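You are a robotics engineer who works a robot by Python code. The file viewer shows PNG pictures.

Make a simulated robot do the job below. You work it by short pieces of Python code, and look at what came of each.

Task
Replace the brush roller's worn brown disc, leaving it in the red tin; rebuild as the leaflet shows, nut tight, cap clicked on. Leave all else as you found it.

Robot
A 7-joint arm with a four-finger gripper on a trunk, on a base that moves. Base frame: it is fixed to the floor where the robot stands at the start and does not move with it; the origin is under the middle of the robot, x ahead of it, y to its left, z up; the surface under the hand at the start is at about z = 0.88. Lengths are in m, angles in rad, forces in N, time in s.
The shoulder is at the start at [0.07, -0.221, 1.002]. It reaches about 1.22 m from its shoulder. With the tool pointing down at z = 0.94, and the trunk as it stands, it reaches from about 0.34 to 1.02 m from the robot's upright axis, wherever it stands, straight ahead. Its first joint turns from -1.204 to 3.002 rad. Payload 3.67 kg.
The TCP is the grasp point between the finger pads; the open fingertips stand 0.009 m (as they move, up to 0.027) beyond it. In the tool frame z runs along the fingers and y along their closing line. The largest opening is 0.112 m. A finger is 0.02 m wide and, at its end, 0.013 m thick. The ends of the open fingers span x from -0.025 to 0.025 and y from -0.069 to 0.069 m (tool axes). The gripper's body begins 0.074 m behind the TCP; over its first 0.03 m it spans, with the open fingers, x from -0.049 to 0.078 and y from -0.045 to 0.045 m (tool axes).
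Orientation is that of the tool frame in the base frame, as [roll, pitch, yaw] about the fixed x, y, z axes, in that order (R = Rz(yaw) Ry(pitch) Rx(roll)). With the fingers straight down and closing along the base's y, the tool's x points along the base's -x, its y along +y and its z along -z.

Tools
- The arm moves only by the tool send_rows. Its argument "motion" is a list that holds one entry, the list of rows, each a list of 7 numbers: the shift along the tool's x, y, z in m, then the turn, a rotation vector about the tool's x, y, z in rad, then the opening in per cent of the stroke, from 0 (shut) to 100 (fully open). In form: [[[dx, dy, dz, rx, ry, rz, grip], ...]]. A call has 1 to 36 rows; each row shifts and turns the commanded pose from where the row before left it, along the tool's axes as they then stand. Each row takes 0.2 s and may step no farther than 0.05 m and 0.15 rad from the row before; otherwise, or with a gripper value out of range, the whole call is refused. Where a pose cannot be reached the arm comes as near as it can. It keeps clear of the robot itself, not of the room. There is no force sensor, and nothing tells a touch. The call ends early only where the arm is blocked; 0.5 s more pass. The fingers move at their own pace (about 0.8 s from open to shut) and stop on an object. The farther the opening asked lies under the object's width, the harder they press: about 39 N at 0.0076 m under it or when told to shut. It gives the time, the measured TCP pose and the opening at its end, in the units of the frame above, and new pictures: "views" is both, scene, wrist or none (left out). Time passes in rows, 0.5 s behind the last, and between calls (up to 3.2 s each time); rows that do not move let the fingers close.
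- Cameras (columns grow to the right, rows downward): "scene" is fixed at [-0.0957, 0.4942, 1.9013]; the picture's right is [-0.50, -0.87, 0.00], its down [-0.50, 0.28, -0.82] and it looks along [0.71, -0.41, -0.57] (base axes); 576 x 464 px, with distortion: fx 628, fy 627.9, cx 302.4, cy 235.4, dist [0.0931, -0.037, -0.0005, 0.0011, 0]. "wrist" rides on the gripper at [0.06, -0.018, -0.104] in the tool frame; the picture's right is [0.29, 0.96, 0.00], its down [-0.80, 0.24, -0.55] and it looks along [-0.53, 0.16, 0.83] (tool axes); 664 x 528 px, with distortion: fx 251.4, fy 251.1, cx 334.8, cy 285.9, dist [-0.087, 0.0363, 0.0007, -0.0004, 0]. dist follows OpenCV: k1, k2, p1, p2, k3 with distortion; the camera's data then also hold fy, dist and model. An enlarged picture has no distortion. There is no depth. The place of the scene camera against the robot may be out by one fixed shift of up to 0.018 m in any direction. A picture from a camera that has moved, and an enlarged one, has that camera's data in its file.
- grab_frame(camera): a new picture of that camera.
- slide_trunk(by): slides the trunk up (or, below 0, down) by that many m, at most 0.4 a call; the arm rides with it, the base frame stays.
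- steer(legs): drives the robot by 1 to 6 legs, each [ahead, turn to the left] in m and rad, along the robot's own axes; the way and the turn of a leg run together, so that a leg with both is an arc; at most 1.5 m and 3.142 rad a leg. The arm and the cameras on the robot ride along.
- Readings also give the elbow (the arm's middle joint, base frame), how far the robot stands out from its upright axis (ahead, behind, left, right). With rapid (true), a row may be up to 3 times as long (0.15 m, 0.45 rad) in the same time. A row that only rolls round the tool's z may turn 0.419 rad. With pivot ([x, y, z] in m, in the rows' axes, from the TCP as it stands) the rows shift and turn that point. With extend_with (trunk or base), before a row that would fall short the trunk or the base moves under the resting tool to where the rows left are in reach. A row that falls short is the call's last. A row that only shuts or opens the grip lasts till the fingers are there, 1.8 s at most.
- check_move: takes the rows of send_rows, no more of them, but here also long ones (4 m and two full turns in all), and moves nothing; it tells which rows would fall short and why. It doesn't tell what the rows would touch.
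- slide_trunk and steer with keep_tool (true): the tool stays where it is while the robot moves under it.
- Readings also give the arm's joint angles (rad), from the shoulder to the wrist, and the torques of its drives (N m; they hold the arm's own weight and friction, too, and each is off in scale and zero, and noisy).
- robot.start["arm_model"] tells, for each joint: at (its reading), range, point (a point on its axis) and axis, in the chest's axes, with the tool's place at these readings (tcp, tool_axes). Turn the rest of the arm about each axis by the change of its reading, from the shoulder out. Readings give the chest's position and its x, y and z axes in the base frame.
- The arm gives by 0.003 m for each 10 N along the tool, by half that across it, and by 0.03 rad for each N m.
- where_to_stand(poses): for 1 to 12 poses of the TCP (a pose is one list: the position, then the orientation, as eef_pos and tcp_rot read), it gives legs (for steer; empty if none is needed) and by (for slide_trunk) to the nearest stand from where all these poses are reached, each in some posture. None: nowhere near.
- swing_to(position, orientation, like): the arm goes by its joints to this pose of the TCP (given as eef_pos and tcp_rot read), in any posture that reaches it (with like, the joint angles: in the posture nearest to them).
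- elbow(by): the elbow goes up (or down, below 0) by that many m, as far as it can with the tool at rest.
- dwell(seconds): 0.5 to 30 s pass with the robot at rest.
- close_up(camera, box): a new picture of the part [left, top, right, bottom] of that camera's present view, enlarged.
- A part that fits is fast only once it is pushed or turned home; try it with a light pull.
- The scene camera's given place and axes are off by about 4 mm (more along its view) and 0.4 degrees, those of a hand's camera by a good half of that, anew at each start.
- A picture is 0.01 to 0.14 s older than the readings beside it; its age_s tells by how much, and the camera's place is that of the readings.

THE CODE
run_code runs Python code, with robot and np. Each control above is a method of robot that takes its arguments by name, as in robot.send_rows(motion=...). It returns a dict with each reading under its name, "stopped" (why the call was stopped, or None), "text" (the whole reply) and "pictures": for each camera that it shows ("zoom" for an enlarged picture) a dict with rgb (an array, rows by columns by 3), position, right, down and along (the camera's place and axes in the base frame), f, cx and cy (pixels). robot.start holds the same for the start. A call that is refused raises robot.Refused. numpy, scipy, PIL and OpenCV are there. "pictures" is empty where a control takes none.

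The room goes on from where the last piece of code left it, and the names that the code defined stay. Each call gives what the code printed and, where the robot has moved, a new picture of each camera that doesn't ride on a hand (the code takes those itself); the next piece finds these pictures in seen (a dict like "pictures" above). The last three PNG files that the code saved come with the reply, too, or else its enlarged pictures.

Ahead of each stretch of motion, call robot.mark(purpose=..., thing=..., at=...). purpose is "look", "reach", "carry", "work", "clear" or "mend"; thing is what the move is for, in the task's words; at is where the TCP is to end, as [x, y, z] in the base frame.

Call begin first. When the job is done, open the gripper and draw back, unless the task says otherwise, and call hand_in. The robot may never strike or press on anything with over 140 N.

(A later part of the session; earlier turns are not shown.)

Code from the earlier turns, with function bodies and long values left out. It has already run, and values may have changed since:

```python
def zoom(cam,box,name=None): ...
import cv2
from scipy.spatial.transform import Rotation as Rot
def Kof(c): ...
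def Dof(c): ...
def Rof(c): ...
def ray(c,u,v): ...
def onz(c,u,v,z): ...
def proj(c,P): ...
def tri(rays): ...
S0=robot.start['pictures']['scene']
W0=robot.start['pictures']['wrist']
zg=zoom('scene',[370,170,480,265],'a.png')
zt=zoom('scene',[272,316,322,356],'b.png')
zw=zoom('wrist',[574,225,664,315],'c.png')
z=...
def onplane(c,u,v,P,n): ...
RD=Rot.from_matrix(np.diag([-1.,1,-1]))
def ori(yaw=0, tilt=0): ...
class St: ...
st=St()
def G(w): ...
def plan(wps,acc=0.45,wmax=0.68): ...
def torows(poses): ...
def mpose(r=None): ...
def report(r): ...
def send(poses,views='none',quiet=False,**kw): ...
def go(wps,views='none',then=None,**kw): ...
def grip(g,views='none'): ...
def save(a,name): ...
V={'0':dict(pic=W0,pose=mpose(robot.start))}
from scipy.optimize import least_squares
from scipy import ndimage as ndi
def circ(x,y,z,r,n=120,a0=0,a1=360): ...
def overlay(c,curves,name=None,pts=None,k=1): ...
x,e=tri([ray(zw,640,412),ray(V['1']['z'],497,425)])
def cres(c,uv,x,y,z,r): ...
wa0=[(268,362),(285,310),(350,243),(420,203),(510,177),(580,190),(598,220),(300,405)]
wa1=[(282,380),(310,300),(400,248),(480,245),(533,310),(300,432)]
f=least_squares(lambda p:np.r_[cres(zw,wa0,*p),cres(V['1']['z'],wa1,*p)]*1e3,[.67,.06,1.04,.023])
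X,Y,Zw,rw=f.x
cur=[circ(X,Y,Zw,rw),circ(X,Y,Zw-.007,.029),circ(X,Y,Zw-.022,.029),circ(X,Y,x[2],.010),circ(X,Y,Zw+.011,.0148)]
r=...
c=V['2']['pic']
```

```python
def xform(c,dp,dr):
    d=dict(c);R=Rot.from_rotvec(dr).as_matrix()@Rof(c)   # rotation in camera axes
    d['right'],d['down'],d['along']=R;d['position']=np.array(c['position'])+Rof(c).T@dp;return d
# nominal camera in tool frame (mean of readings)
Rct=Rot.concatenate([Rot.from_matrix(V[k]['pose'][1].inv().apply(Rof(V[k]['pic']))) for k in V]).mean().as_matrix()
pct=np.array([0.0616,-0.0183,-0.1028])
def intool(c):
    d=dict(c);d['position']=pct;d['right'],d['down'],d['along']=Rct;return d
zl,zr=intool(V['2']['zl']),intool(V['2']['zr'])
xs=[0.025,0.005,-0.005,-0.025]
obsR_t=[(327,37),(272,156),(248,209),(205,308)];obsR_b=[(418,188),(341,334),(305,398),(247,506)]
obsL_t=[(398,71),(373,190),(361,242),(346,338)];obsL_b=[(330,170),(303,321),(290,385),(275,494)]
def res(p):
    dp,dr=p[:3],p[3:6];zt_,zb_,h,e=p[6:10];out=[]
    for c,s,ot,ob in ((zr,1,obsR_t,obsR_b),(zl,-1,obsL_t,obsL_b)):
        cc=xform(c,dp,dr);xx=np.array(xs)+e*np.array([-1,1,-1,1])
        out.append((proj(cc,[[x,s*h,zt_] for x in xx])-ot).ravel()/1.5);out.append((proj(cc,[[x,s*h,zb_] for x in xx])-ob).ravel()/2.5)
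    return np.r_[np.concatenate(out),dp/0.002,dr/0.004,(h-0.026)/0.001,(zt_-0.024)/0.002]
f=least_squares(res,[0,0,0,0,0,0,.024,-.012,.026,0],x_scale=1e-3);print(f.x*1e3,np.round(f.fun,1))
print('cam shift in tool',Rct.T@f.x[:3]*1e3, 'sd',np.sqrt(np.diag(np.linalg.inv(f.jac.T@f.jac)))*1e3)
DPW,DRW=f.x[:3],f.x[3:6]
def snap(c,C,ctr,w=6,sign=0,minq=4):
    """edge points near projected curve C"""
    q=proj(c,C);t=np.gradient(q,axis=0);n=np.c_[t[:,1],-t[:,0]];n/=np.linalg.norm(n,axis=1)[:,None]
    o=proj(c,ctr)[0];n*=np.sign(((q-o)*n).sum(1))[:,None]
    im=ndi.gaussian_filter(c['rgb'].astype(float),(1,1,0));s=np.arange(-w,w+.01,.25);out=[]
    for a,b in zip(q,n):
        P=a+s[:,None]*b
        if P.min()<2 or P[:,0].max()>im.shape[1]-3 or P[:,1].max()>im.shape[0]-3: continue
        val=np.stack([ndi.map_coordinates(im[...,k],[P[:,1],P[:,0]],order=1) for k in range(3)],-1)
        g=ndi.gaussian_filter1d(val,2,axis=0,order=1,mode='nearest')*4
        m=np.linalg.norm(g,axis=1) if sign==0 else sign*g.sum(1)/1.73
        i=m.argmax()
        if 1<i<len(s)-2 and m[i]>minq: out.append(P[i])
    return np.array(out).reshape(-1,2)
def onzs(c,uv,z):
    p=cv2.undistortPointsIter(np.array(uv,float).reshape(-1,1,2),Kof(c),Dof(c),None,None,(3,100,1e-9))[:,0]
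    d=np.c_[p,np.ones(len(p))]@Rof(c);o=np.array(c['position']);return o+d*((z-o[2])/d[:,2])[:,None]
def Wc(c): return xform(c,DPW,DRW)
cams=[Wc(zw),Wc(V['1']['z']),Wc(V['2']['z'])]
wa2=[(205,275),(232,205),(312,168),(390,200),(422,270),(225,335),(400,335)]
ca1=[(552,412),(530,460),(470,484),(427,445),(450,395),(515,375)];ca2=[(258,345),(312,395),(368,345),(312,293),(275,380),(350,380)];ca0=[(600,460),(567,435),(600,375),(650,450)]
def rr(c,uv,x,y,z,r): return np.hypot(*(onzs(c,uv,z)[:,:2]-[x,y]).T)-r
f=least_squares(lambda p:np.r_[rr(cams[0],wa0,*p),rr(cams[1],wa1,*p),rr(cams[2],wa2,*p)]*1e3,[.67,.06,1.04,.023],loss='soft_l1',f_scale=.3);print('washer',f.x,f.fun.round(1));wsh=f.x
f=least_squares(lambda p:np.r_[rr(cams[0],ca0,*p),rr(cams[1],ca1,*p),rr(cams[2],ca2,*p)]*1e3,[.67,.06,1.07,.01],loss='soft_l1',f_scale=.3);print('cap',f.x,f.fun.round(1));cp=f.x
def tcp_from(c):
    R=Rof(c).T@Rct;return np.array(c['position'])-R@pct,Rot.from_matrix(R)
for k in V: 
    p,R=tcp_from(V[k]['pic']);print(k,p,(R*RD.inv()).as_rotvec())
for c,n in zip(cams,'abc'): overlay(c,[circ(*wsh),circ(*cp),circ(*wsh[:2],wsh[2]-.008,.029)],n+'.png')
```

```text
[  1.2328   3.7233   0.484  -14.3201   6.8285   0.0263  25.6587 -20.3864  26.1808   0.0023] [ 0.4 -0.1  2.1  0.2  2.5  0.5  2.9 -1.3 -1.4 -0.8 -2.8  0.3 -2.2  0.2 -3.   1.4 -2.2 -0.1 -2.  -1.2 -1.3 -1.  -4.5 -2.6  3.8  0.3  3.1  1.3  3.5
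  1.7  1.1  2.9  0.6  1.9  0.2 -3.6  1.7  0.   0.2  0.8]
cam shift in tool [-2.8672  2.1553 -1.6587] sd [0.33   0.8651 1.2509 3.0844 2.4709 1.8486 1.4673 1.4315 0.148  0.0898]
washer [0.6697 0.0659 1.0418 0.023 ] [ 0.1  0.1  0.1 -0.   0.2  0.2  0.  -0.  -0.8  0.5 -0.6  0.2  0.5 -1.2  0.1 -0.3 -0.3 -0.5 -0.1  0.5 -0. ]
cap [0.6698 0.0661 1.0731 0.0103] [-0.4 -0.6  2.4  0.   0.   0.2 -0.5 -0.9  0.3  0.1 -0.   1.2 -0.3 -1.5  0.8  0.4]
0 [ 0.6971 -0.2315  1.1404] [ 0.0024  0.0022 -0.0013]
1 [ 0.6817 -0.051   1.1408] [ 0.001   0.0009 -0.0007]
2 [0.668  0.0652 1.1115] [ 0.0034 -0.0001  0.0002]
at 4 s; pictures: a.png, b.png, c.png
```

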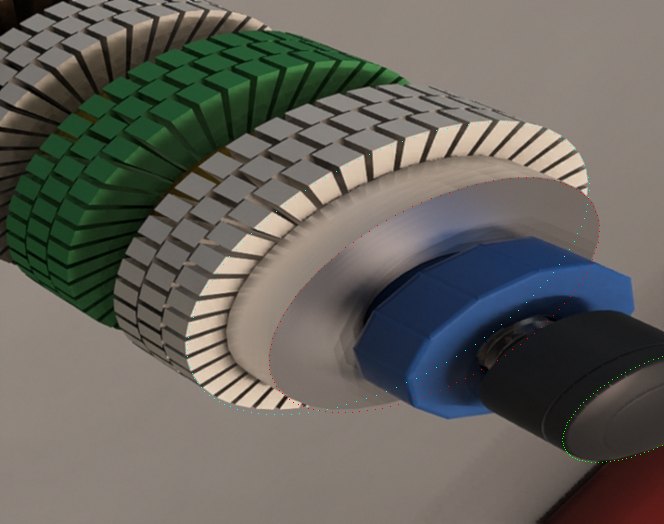

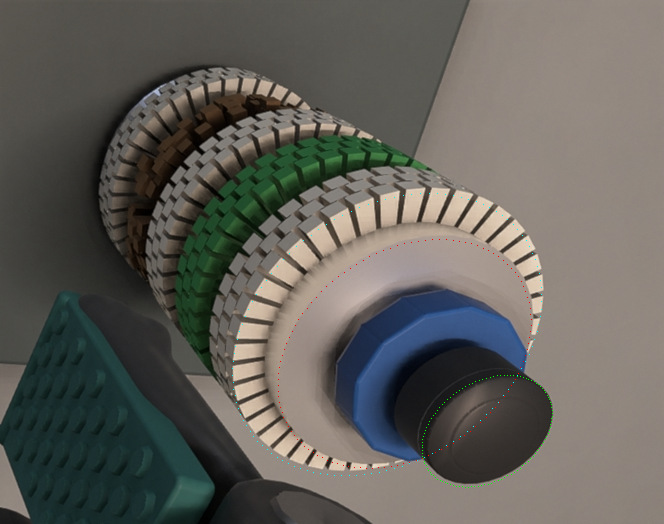

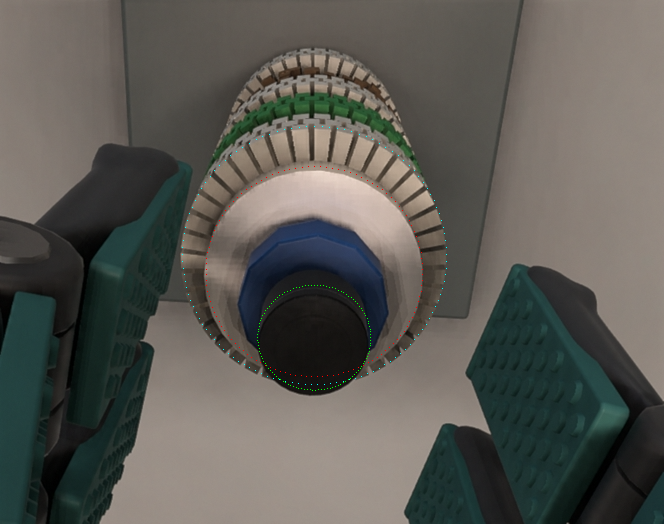

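```python
def res(p):
    dp,dr=p[:3],p[3:6];zt_,zb_,h,e,hb=p[6:11];out=[]
    for c,s,ot,ob in ((zr,1,obsR_t,obsR_b),(zl,-1,obsL_t,obsL_b)):
        cc=xform(c,dp,dr);xx=np.array(xs)+e*np.array([-1,1,-1,1])
        out.append((proj(cc,[[x,s*h,zt_] for x in xx])-ot).ravel()/1.5);out.append((proj(cc,[[x,s*hb,zb_] for x in xx])-ob).ravel()/3)
    return np.r_[np.concatenate(out),dp/0.002,dr/0.004,(zt_-0.025)/0.002]
f=least_squares(res,[0,0,0,0,0,0,.024,-.012,.026,0,.026],x_scale=1e-3);print(f.x*1e3,np.round(f.fun,1))
print('cam shift in tool',Rct.T@f.x[:3]*1e3, 'sd',np.sqrt(np.diag(np.linalg.inv(f.jac.T@f.jac)))*1e3)
DPW,DRW=f.x[:3],f.x[3:6];PADF=f.x
for c,s,n in ((zl,-1,'a'),(zr,1,'b')):
    cc=xform(c,DPW,DRW)
    overlay(cc,[np.array([[x,s*f.x[8],f.x[6]] for x in xs]),np.array([[x,s*f.x[10],f.x[7]] for x in xs])],n+'.png',k=1.5)
cams=[Wc(zw),Wc(V['1']['z']),Wc(V['2']['z'])]
for nm,obs,x0 in (('washer',(wa0,wa1,wa2),[.67,.06,1.04,.023]),('cap',(ca0,ca1,ca2),[.67,.06,1.07,.01])):
    f=least_squares(lambda p:np.concatenate([rr(c,o,*p) for c,o in zip(cams,obs)])*1e3,x0,loss='soft_l1',f_scale=.3);print(nm,f.x,f.fun.round(1))
V['2']['zs2']=zoom('scene',[272,292,332,342],'c.png')
```

```text
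[  1.1076   1.4821   1.1884   1.3912   6.0761   0.8406  24.8303 -18.8455  25.3163  -0.0164  27.1775] [-0.9 -0.6  0.   0.4  0.2  0.7  0.2 -0.9  1.5 -0.  -0.1  0.1  0.3 -0.5 -0.6 -0.3  0.4  0.7  0.2  0.4  0.8  0.6 -2.6 -0.9  0.5 -0.4  0.4  0.1  0.9
  0.1 -0.8  0.6  0.6  0.7  0.6  0.3  1.5  0.2 -0.1]
cam shift in tool [-1.4923  1.6063  0.1697] sd [0.3677 0.8862 1.2595 3.4842 2.6982 1.9685 1.4735 1.4395 0.1672 0.0953 0.1978]
washer [0.6708 0.0662 1.0419 0.0229] [-0.1 -0.1  0.1  0.1  0.2  0.1 -0.   0.3 -0.6  0.7 -0.6  0.   0.2 -0.9  0.  -0.2 -0.  -0.3 -0.   0.4 -0.1]
cap [0.6705 0.0661 1.0734 0.0102] [-0.1 -0.5  2.7  0.3 -0.2  0.  -0.4 -0.5  0.7  0.2 -0.2  0.8 -0.1 -0.9  0.3  0.2]
at 4 s; pictures: a.png, b.png, c.png
```

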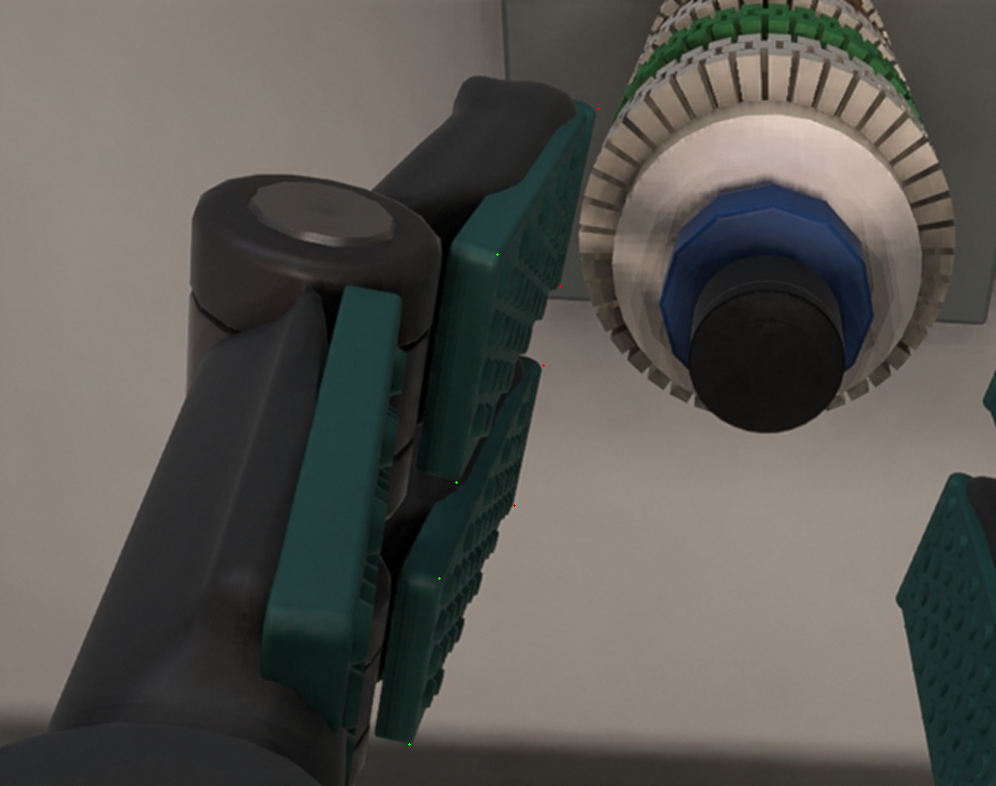

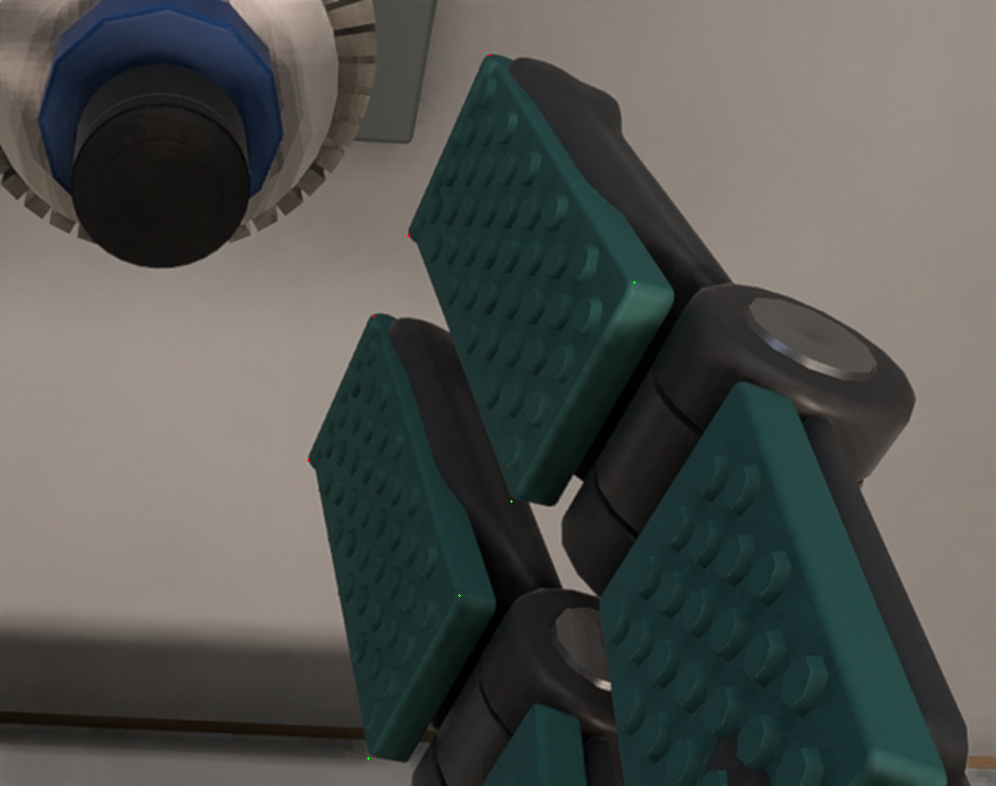

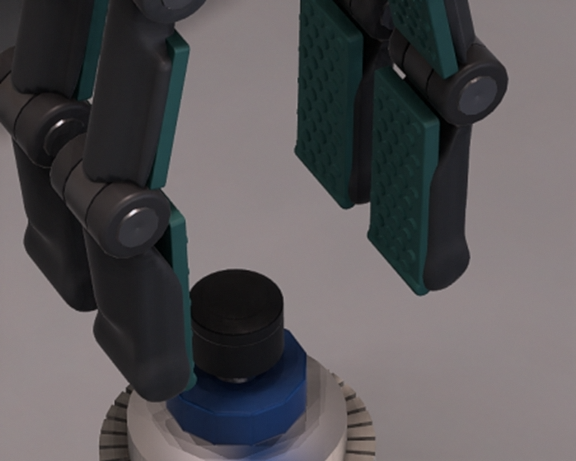

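```python
obs=[]
for c,k,h,z_,R4,Lc in ((V['2']['zs2'],'2',.0253,.0248,[(422,296),(368,237),(345,209),(295,151)],(196,387)),(V['1']['zs'],'1',.0253,.0248,[(361,373),(330,342),(316,328),(286,298)],(243,417)),(zg,'0',.056,.009,[(389,359),(358,339),(343,325),(313,302)],(175,440))):
    p,R=tcp_from(V[k]['pic'])
    for x,uv in zip(xs,R4): obs.append((c,p+R.apply([x,-h,z_]),uv,0.0005))
    obs.append((c,p+R.apply([.025,h,z_]),Lc,0.0005))
obs.append((zt,np.array([.6706,.0661,1.0734]),(280,101),0.0007))
obs.append((zt,np.array([.6706,.0661,1.042]),(282,241),0.0007))
def res(p):
    return np.r_[np.concatenate([(proj(xform(c,p[:3],p[3:]),P)[0]-uv)/c['f']*1.2/s for c,P,uv,s in obs]),p[:3]/0.008,p[3:]/0.007]
f=least_squares(res,np.zeros(6),x_scale=1e-3);print(f.x*1e3,f.fun.round(1));DPS,DRS=f.x[:3],f.x[3:]
def Sc(c): return xform(c,DPS,DRS)
AX=np.array([.6706,.0661])
def hgt(c,u,v,r,ax=None):
    # height of the near point of a circle of radius r round the axis
    ax=AX if ax is None else ax
    o,d=ray(c,u,v);a=d[:2]@d[:2];b=(o[:2]-ax)@d[:2];cc=(o[:2]-ax)@(o[:2]-ax)-r*r
    t=(-b-np.sqrt(max(b*b-a*cc,0)))/a;return (o+t*d)[2]
c=Sc(zt)
print('cap top/bottom',hgt(c,280,143,.01),hgt(c,280,200,.01),'nut top/bottom',hgt(c,281,240,.0146),hgt(c,281,280,.0146),'washer',hgt(c,282,338,.023),hgt(c,282,373,.023),'disc',hgt(c,283,402,.029),hgt(c,283,459,.029))
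c=Sc(z)  if z['position'][2]>1.8 else None
cS=dict(S0);cS.update(f=3437.2,fy=3437.2,cx=317.5,cy=-435.1,dist=np.zeros(5));c=Sc(cS)
print([round(hgt(c,287,v,.029),4) for v in (196,227,248,279,299,329,348,378,396,425)])
print('plate',[onz(Sc(S0),*uv,0.9) for uv in [(341,390),(296,421),(253.5,388)]])
print('plate a',tri([ray(Wc(V['1']['zb']),143,70),ray(Wc(V['2']['pic']),279,121.5),ray(c,531,400)]))
print('plate c',tri([ray(Wc(V['1']['zb']),90,461),ray(Wc(W0),478,261)]))
print('plate d',tri([ray(Wc(V['2']['z']),468,318),ray(c,49,388)]))
print('plate thickness px',(427-401)/3437*1.3/0.68)
print('mat corner near right',tri([ray(Wc(W0),207.5,79),ray(Sc(S0),482,324)]))
print('mat corner far right',tri([ray(Wc(W0),250.5,343),ray(Wc(V['1']['pic']),159,329),ray(Wc(V['2']['pic']),85,332)]))
print('mat corner far left',tri([ray(Sc(S0),24,436),ray(Wc(V['1']['pic']),591,348),ray(Wc(V['2']['pic']),552,352)]))
```

```text
[ 7.8406 -5.2525  4.8313  8.2419  3.4021 -6.2275] [-2.4 -0.1 -0.8  0.1 -1.4 -0.3 -0.7  0.3  0.6 -1.1 -0.4 -1.3  0.6 -0.   0.2 -0.3  1.2  0.9  3.3 -1.  -0.8  1.2 -0.4 -1.7 -0.5  0.2 -0.1  0.2  0.8
  1.1  0.6  1.6  0.7  1.   1.  -0.7  0.6  1.2  0.5 -0.9]
cap top/bottom 1.0750014438651956 1.0621538766325753 nut top/bottom 1.0575943493051154 1.0484505723311002 washer 1.043569971784812 1.0354777192763631 disc 1.0349140473155656 1.021605522673557
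[np.float64(1.0348), np.float64(1.0195), np.float64(1.009), np.float64(0.9934), np.float64(0.9831), np.float64(0.9676), np.float64(0.9577), np.float64(0.9417), np.float64(0.9321), np.float64(0.9163)]
plate [array([ 0.6208, -0.0072,  0.9   ]), array([0.6003, 0.1094, 0.9   ]), array([0.7149, 0.1447, 0.9   ])]
plate a (array([ 0.623 , -0.0115,  0.8986]), [np.float64(0.001359202124801604), np.float64(0.0004132123804712748), np.float64(0.0010081728283016487)])
plate c (array([0.7473, 0.0175, 0.9004]), [np.float64(0.0007321454723751351), np.float64(0.0007321454723748474)])
plate d (array([0.7198, 0.1438, 0.8997]), [np.float64(0.0007194757749896794), np.float64(0.0007194757749896141)])
plate thickness px 0.014461996611271798
mat corner near right (array([ 0.635 , -0.4027,  0.8842]), [np.float64(0.00045048353062999524), np.float64(0.0004504835306296546)])
mat corner far right (array([ 1.0427, -0.306 ,  0.8951]), [np.float64(0.0020757404265426016), np.float64(0.000440460710372178), np.float64(0.0017438139897825561)])
mat corner far left (array([0.8416, 0.566 , 0.8907]), [np.float64(0.0008095094617798598), np.float64(0.0003472499940985319), np.float64(0.0006490181058036742)])
at 4 s; pictures: none, as the robot has not moved
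```

```python
robot.mark(purpose='reach',thing='cap',at=[AX[0],AX[1],1.0895])
r=go([dict(p=[AX[0],AX[1],1.0895],v=0.06)],then=0.,views='wrist')
def rec(name,r=None,wbox=[255,165,415,310],sbox=None):
    r=r or st.last
    pic=r['pictures'].get('wrist') or robot.grab_frame(camera='wrist')['pictures']['wrist']
    d=dict(pic=pic,pose=mpose(r),cmd=(st.p.copy(),st.R),w=r['grip_width'])
    d['z']=zoom('wrist',wbox,'a.png')
    if sbox is None:
        u,v=proj(Sc(S0),st.p+st.R.apply([0,0,.025]))[0];u=int(np.clip(u,32,544));v=int(np.clip(v,28,436));sbox=[u-32,v-26,u+32,v+26]
    d['zs']=zoom('scene',sbox,'b.png');V[name]=d
    p,R=tcp_from(pic);print('cam tcp',p,'-cmd mm',np.round((p-st.p)*1e3,1),'rot',(R*st.R.inv()).as_rotvec())
    return d
d=rec('capgrip')
```

```text
t 5.4 pos [0.6696 0.068  1.0898] err mm [-1.   1.9  0.3] roterr [ 0.0016  0.002  -0.0006] w 0.0174 stop None
   q [ 2.817 -0.143  0.433  1.646 -0.01  -1.143  0.459] tau [ 30.75  13.13  -1.31 -16.53   0.1    0.18   0.47]
cam tcp [0.6712 0.0681 1.0891] -cmd mm [ 0.6  2.  -0.4] rot [ 0.002   0.0042 -0.0007]
at 5 s; pictures: scene, a.png, b.png
```

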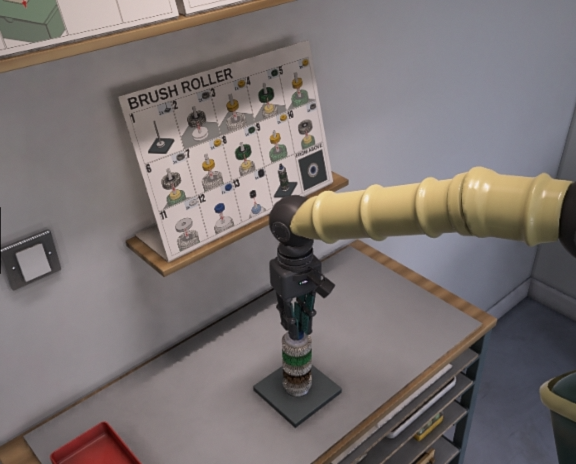

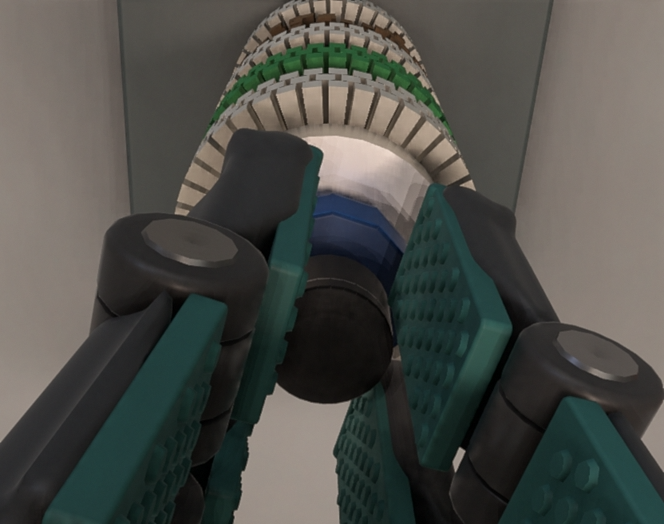

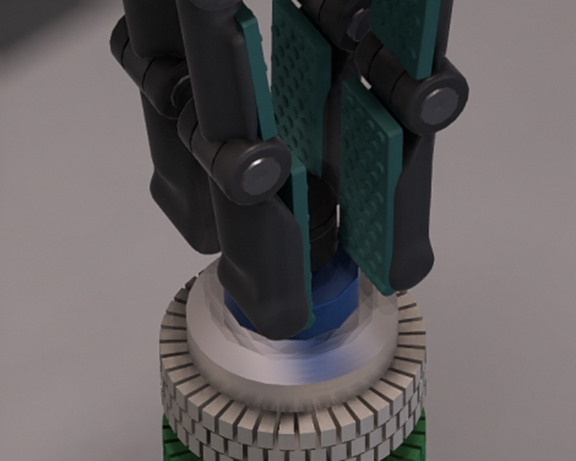

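```python
robot.mark(purpose='work',thing='cap',at=[AX[0],0.0672,1.118])
r=go([dict(p=[AX[0],0.0672,1.093],v=0.02),dict(p=[AX[0],0.0672,1.118],v=0.04)],views='wrist')
d=rec('capoff',sbox=[265,305,329,357])
V['capoff']['zb']=zoom('scene',[240,310,355,430],'c.png')
```

```text
t 6.7 pos [0.6701 0.0694 1.1173] err mm [-0.5  2.2 -0.7] roterr [ 0.0036  0.001  -0.0006] w 0.0174 stop None
   q [ 2.833 -0.138  0.435  1.609 -0.009 -1.196  0.457] tau [ 30.65  12.56  -2.2  -16.73  -0.2   -0.26   0.45]
cam tcp [0.6704 0.0686 1.1174] -cmd mm [-0.2  1.4 -0.6] rot [ 0.0031  0.0025 -0.0021]
at 7 s; pictures: scene, a.png, b.png, c.png
```

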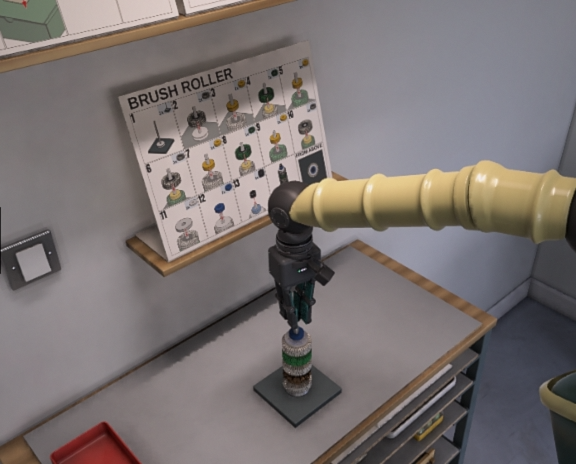

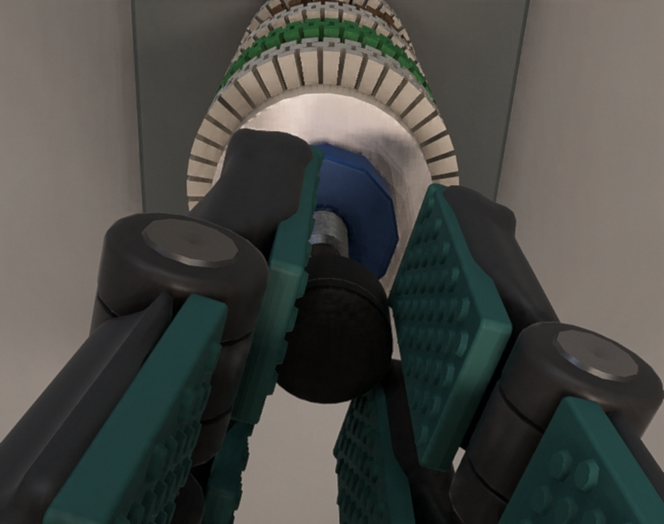

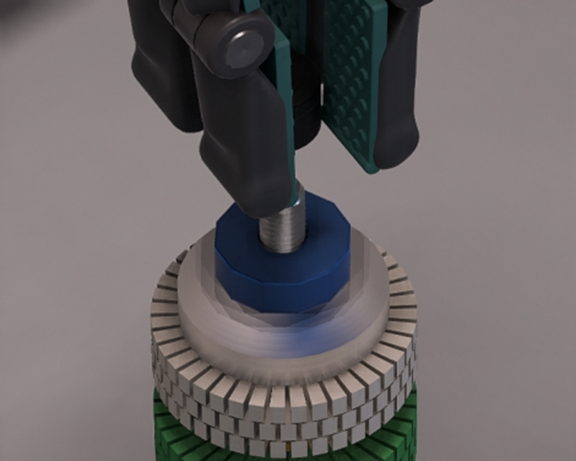

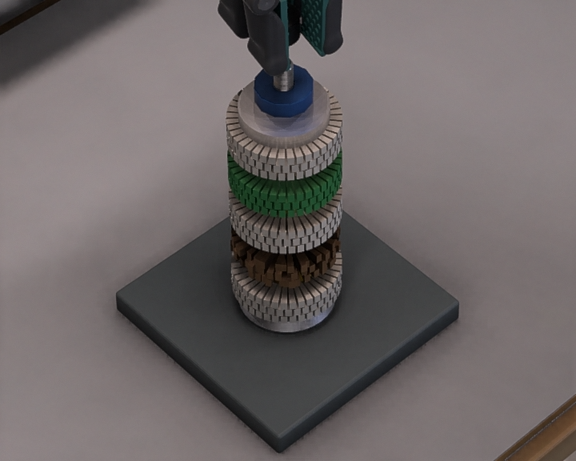

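```python
ZB=0.885
SP=dict(cap=np.array([.715,.23]),nut=np.array([.66,.225]),washer=np.array([.595,.22]))
x,y=SP['cap']
robot.mark(purpose='carry',thing='cap',at=[x,y,0.9125])
r=go([dict(p=[x,y,1.125],r=0.07),dict(p=[x,y,0.93]),dict(p=[x,y,0.9128],v=0.04)],views='wrist')
d=rec('capdown');save(d['pic'],'c.png')
```

```text
t 9.6 pos [0.7146 0.2327 0.9164] err mm [-0.4  2.7  3.6] roterr [0.0046 0.     0.0016] w 0.0174 stop None
   q [ 2.431 -0.244  0.665  1.443 -0.307 -1.011  0.826] tau [34.59 14.89  0.5  -9.4  -0.54 -0.6   0.48]
cam tcp [0.7147 0.2323 0.9181] -cmd mm [-0.3  2.3  5.3] rot [ 0.0067 -0.0006 -0.0008]
at 10 s; pictures: scene, a.png, b.png, c.png
```

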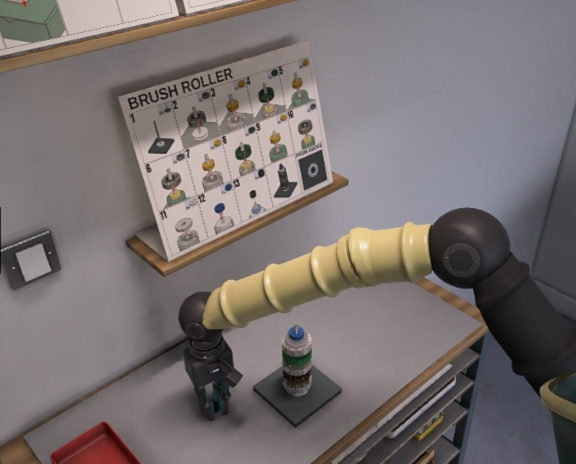

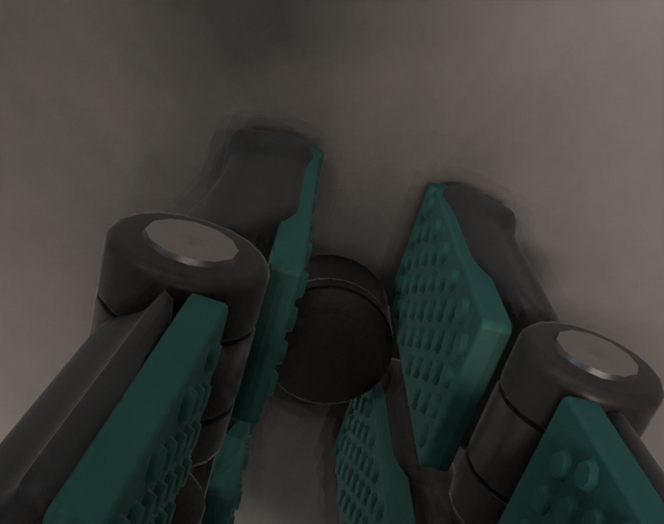

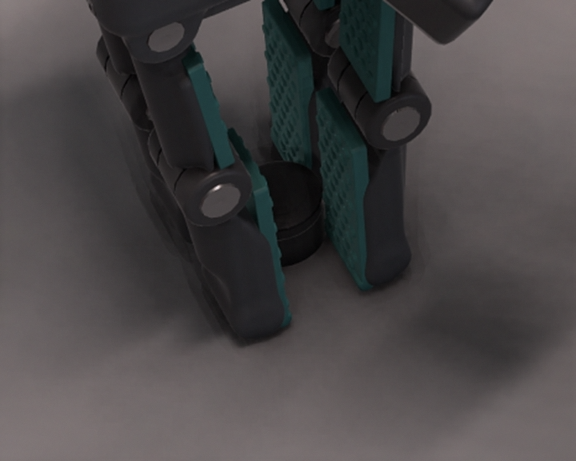

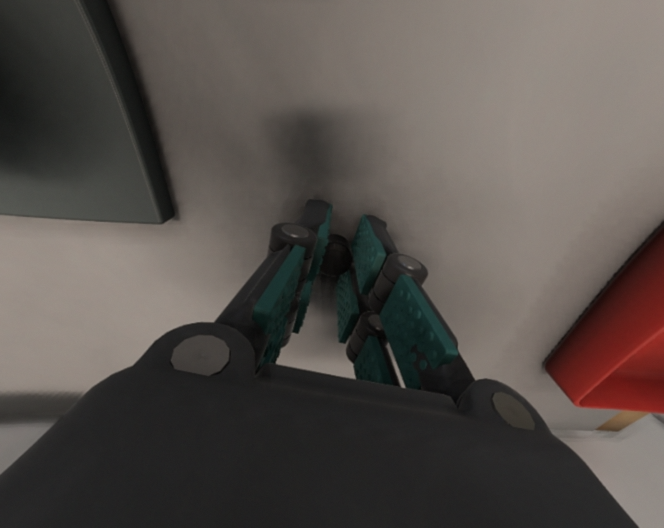

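```python
ZB=0.8903
SP['cap']=np.array([.7147,.2322])
robot.mark(purpose='clear',thing='cap',at=[x,y,0.96])
send([(np.array([x,y+.001,0.9175]),st.R,0.),(np.array([x,y+.001,0.9175]),st.R,G(.05))],quiet=True)
robot.mark(purpose='reach',thing='nut',at=[AX[0],0.0665,1.072])
r=go([dict(p=[x,y,0.95],R=ori(-5),v=0.15),dict(p=[.70,.21,1.135],R=ori(-60),r=0.06),dict(p=[AX[0],.0665,1.135],R=ori(-120),r=0.02),dict(p=[AX[0],.0665,1.108],R=ori(-130))],views='wrist')
d=rec('nutpre',wbox=[255,150,415,295],sbox=[262,300,332,356]);save(d['pic'],'c.png');print(r['elbow'])
```

```text
t 14.8 pos [0.6713 0.0693 1.1074] err mm [ 0.7  2.8 -0.6] roterr [0.001  0.0012 0.0013] w 0.05 stop None
   q [ 2.85  -0.197  0.374  1.621  0.077 -1.178  2.653] tau [ 30.2   14.83  -3.77 -15.93  -0.11  -0.31   0.39]
cam tcp [0.6705 0.0666 1.1067] -cmd mm [-0.1  0.1 -1.3] rot [-0.0032 -0.0019  0.0014]
[0.2452, -0.1056, 1.477]
at 15 s; pictures: scene, a.png, b.png, c.png
```

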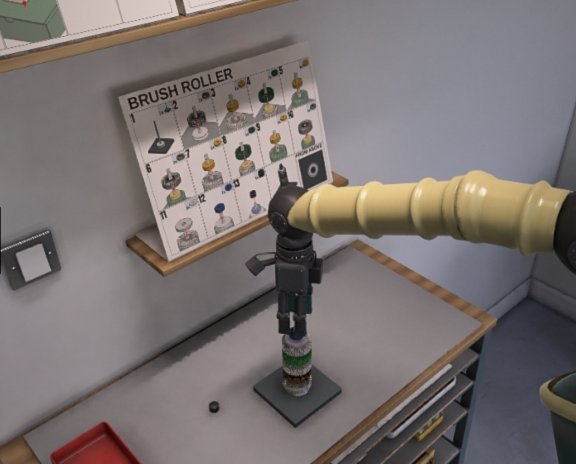

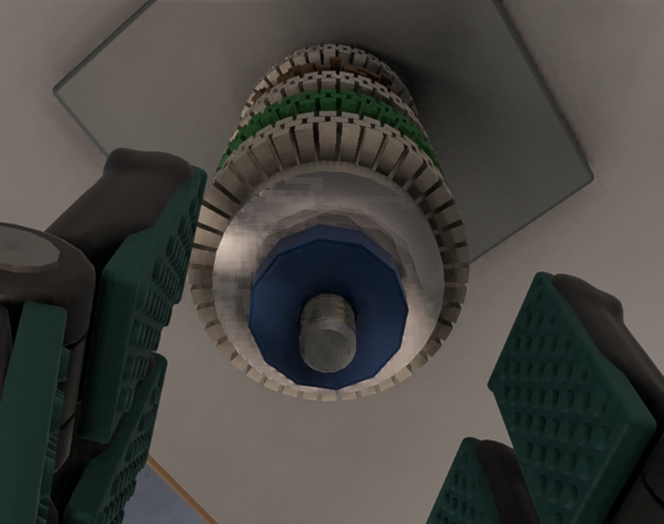

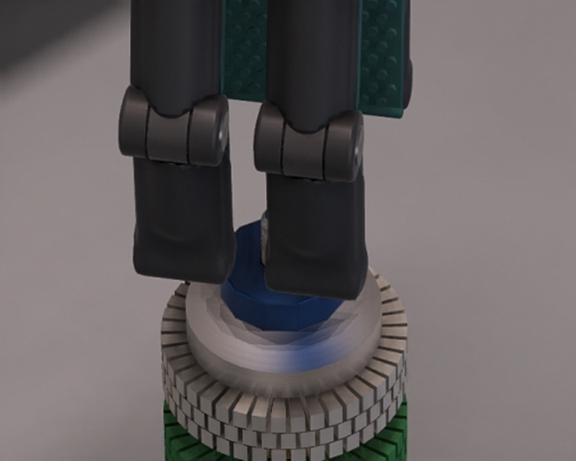

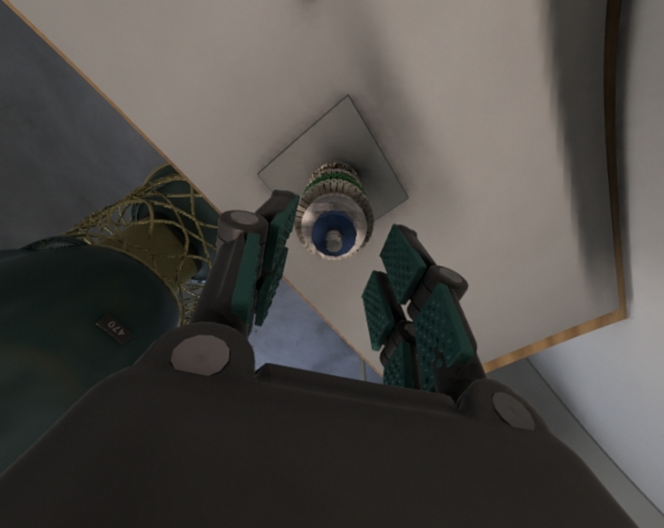

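```python
def Cc(d,key='z'):
    p,R=d['cmd'];c=dict(d[key]);c['position']=p+R.apply(pct);c['right'],c['down'],c['along']=R.apply(Rct);return Wc(c)
def fitc(c,x,y,z,r,fix='z',arcs=((0,360),),ws=(8,4,3),sign=0,minq=3,verbose=True):
    p=np.array([x,y,z,r],float);free={'z':[0,1,3],'r':[0,1,2],'zr':[0,1]}[fix]
    for w in ws:
        E=np.concatenate([snap(c,circ(*p,n=max(8,int((b-a)/3)),a0=a,a1=b),[p[0],p[1],p[2]],w,sign,minq) for a,b in arcs])
        def F(q):
            pp=p.copy();pp[free]=q;return rr(c,E,*pp)*1e3
        f=least_squares(F,p[free],loss='cauchy',f_scale=.15,x_scale=1e-3);p[free]=f.x
    if verbose: print('fit',np.round(p*1e3,2),'n',len(E),'med',np.round(np.median(np.abs(f.fun)),2))
    return p
def fitp(c,uv,x,y,z,r,fix='z'):
    p=np.array([x,y,z,r],float);free={'z':[0,1,3],'r':[0,1,2],'zr':[0,1]}[fix]
    def F(q):
        pp=p.copy();pp[free]=q;return rr(c,uv,*pp)*1e3
    f=least_squares(F,p[free],x_scale=1e-3);p[free]=f.x;print('fitp',np.round(p*1e3,2),f.fun.round(2));return p
c=Cc(d)
a=fitp(c,[(213,275),(240,205),(330,170),(415,205),(443,278),(420,352),(238,352)],*AX,1.042,.023,'r')
a=fitc(c,*a,fix='r',ws=(4,3))
b=fitp(c,[(250,303),(261,267),(287,243),(322,236),(357,243),(389,266),(407,300),(402,338),(378,372),(341,389),(299,382),(264,348)],*AX,1.056,.0148,'z')
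e=fitc(c,a[0],a[1],a[2]-.008,.029,fix='r',ws=(8,4,3))
s=fitp(c,[(300,345),(328,317),(356,345),(328,373)],*AX,1.071,.005,'z')
overlay(c,[circ(*a),circ(*b),circ(*e),circ(*s)],'a.png',k=1.5)
d['z2']=zoom('wrist',[300,200,370,265],'b.png')
d['zc']=zoom('scene',[194,390,234,422],'c.png')
print('cap on bench',onz(Sc(d['zc']),285,200,ZB+0.013))
```

```text
fitp [ 669.62   65.78 1043.8    23.  ] [-0.25  0.29 -0.17  0.21 -0.33  0.19  0.02]
fit [ 669.36   65.35 1043.04   23.  ] n 120 med 0.05
fitp [ 669.59   65.32 1056.     14.88] [-0.2   0.39  0.61  0.08 -0.26 -0.36 -0.02 -0.22  0.2   0.63  0.08 -0.93]
fit [ 669.29   65.47 1034.93   29.  ] n 110 med 0.06
fitp [ 669.96   65.92 1071.      5.01] [-0.2   0.2  -0.2   0.19]
cap on bench [0.7161 0.2313 0.9033]
at 15 s; pictures: a.png, b.png, c.png
```

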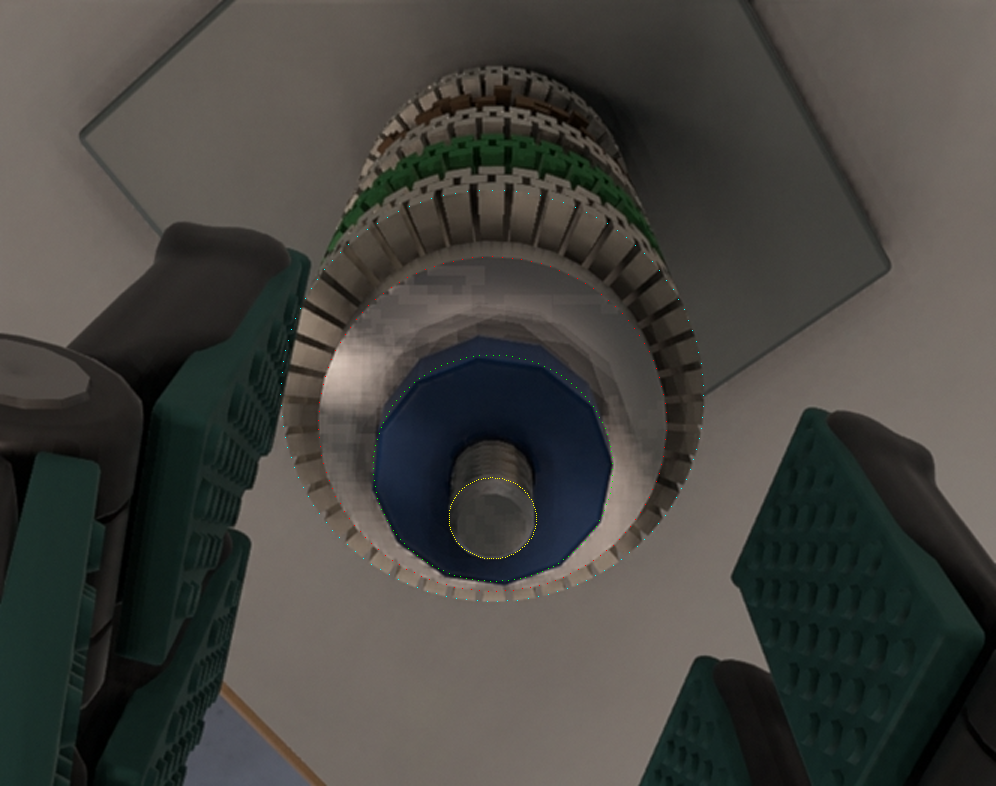

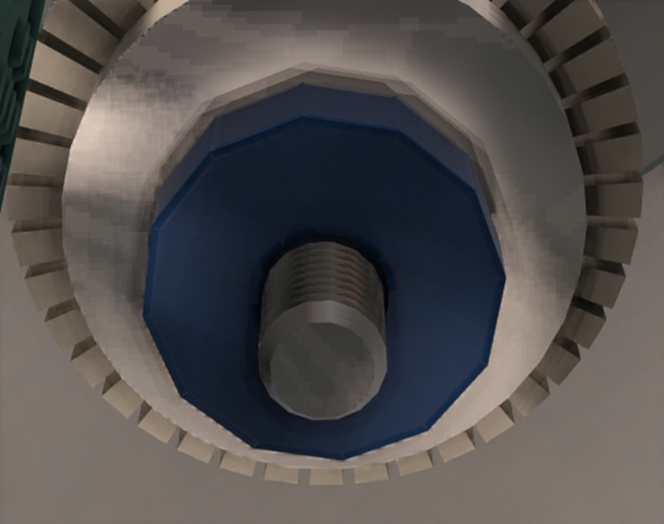

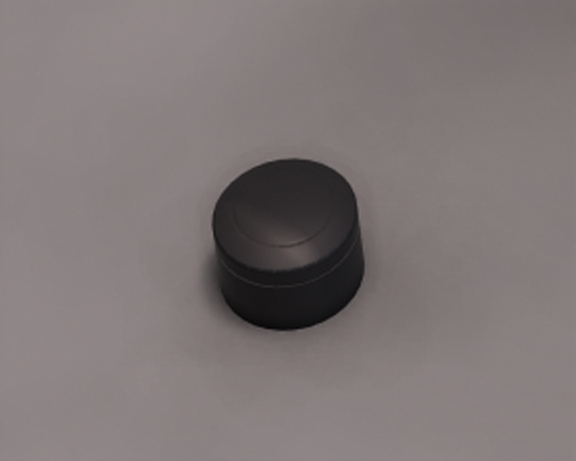

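```python
A0=np.array([.6697,.0656])
robot.mark(purpose='reach',thing='nut',at=[*A0,1.073])
r=go([dict(p=[*A0,1.073],v=0.08)],then=0.,views='wrist')
d=rec('nutgrip',sbox=[262,305,332,361])
robot.mark(purpose='work',thing='nut',at=[*A0,1.073])
def turn(y0,y1,z0,z1,step=8.4,g=None,xy=None):
    n=int(np.ceil(abs(y1-y0)/step));xy=st.p[:2] if xy is None else xy
    return [(np.array([*xy,z0+(z1-z0)*k/n]),ori(y0+(y1-y0)*k/n),st.g if g is None else g) for k in range(1,n+1)]
r=send(turn(-130,-70,1.073,1.073,step=10),views='wrist')
d=rec('nut60',sbox=[262,305,332,361])
d['zb']=zoom('scene',[240,310,355,430],'c.png')
```

```text
t 16.4 pos [0.6708 0.0668 1.0716] err mm [ 1.1  1.2 -1.4] roterr [0.001  0.0012 0.0073] w 0.026 stop None
   q [ 2.833 -0.209  0.368  1.667  0.084 -1.114  2.642] tau [ 31.05  15.44  -5.49 -17.45  -0.43   0.31   0.43]
cam tcp [0.6693 0.0663 1.0738] -cmd mm [-0.4  0.7  0.8] rot [-0.0006 -0.0025  0.0053]
t 18.0 pos [0.6705 0.0669 1.0718] err mm [ 0.8  1.3 -1.2] roterr [-0.0016 -0.0044  0.0031] w 0.026 stop None
   q [ 2.724  0.     0.592  1.67  -0.257 -1.131  1.88 ] tau [ 32.06   9.4    2.99 -14.42  -0.12  -0.31   0.5 ]
cam tcp [0.6693 0.0662 1.0727] -cmd mm [-0.4  0.6 -0.3] rot [-0.0026 -0.0058  0.0033]
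at 18 s; pictures: scene, a.png, b.png, c.png
```

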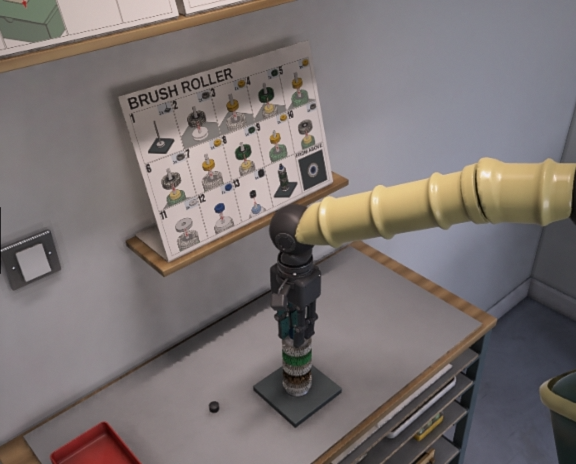

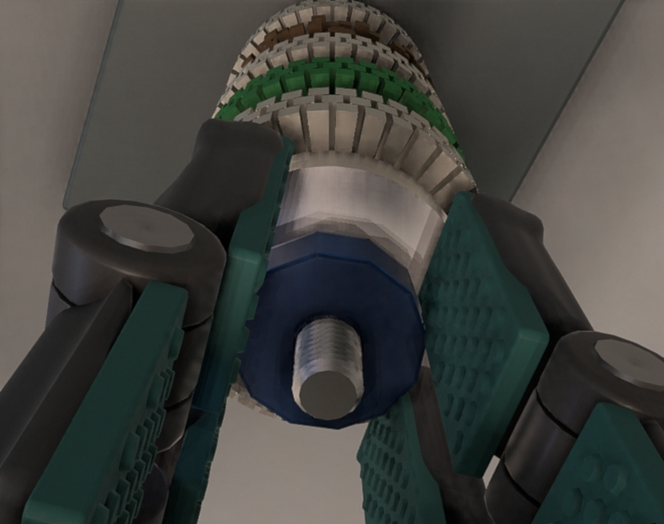

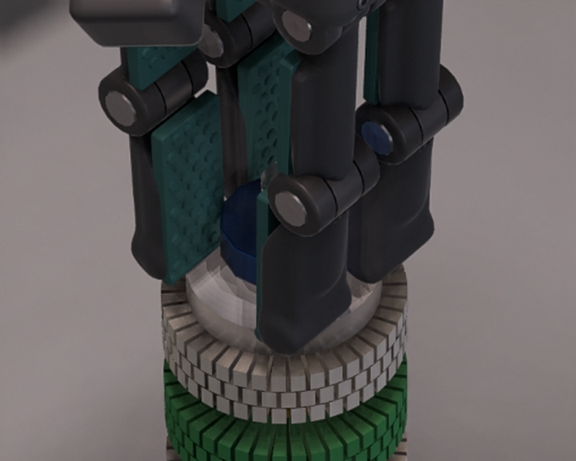

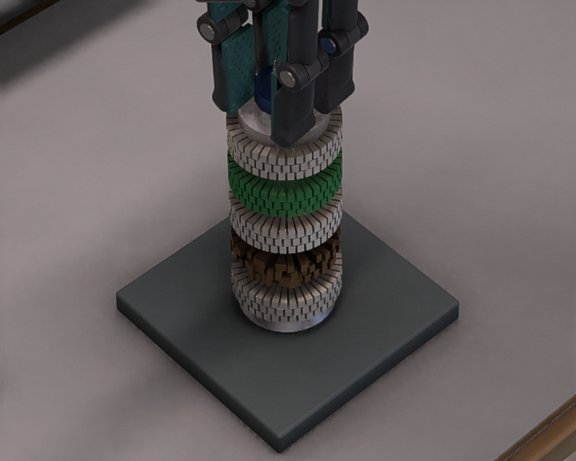

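```python
def side(ims,name,box=None,k=1):
    if box: ims=[i[box[1]:box[3],box[0]:box[2]] for i in ims]
    im=np.concatenate(ims,1)
    if k!=1: im=cv2.resize(im,None,fx=k,fy=k,interpolation=cv2.INTER_CUBIC)
    save(im,name)
def gam(im,g=0.6): return (255*(im/255.)**g).astype(np.uint8)
side([gam(V[k]['z']['rgb']) for k in ('nutgrip','nut60')],'a.png',[200,140,460,450],2)
for a in (240,255,270,285): print(a,robot.check_move(motion=[[[0,0,0,0,0,-np.radians(a)/2,0]]*2])['text'])
```

```text
240 every row is in reach
255 every row is in reach
270 every row is in reach
285 every row is in reach
at 18 s; pictures: scene, a.png
```

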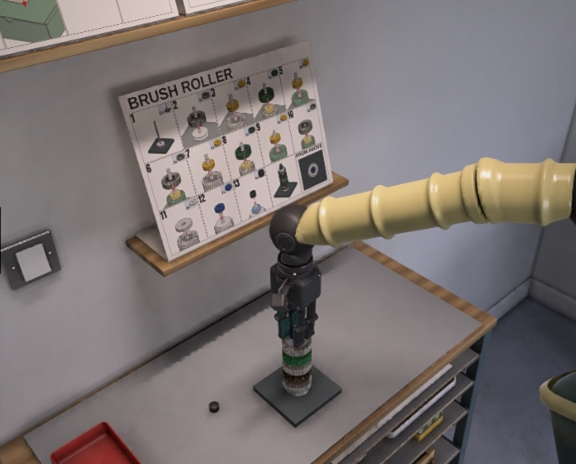

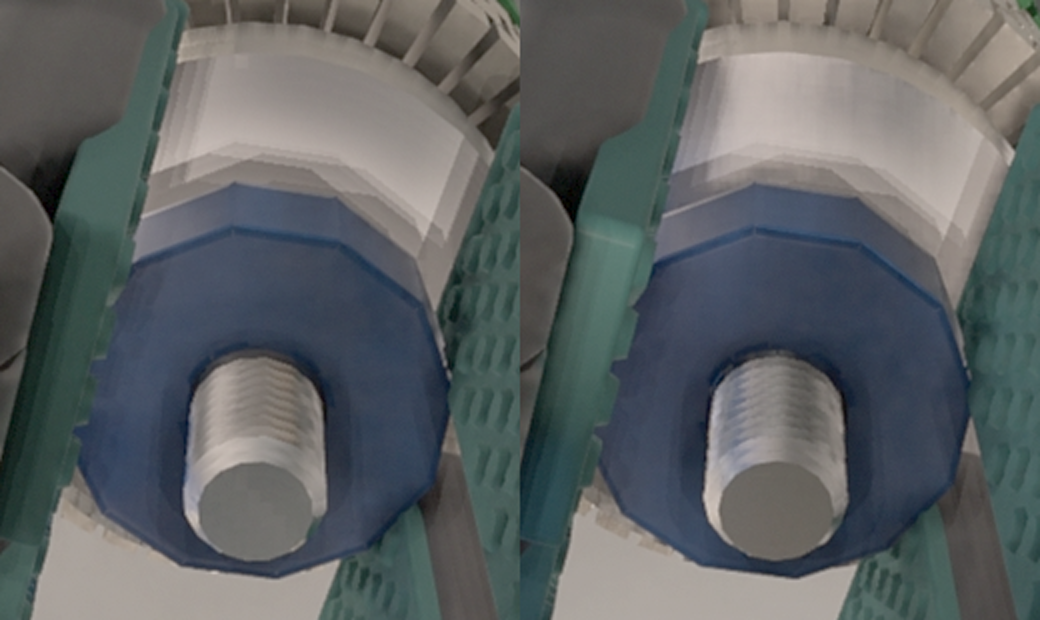

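```python
ps=turn(-70,-62,1.073,1.074)+turn(-62,58,1.074,1.074,step=15)+turn(58,66,1.074,1.0755)+turn(66,186,1.0755,1.0755,step=15)+turn(186,194,1.0755,1.0765)
r=send(ps,views='wrist')
d=rec('nut324',sbox=[262,305,332,361])
side([gam(V[k]['z']['rgb']) for k in ('nutgrip','nut324')],'c.png',[200,140,460,450],2)
```

```text
t 22.2 pos [0.6695 0.0667 1.0732] err mm [-0.2  1.1 -3.3] roterr [0.0013 0.0014 0.0027] w 0.026 stop None
   q [ 2.1    0.382  1.475  1.669 -1.073 -1.628 -2.112] tau [47.86  3.22 18.71 -9.94 -0.16 -1.19  0.45]
cam tcp [0.668  0.0655 1.0743] -cmd mm [-1.7 -0.1 -2.2] rot [-0.0008 -0.0008  0.0035]
at 22 s; pictures: scene, a.png, b.png, c.png
```

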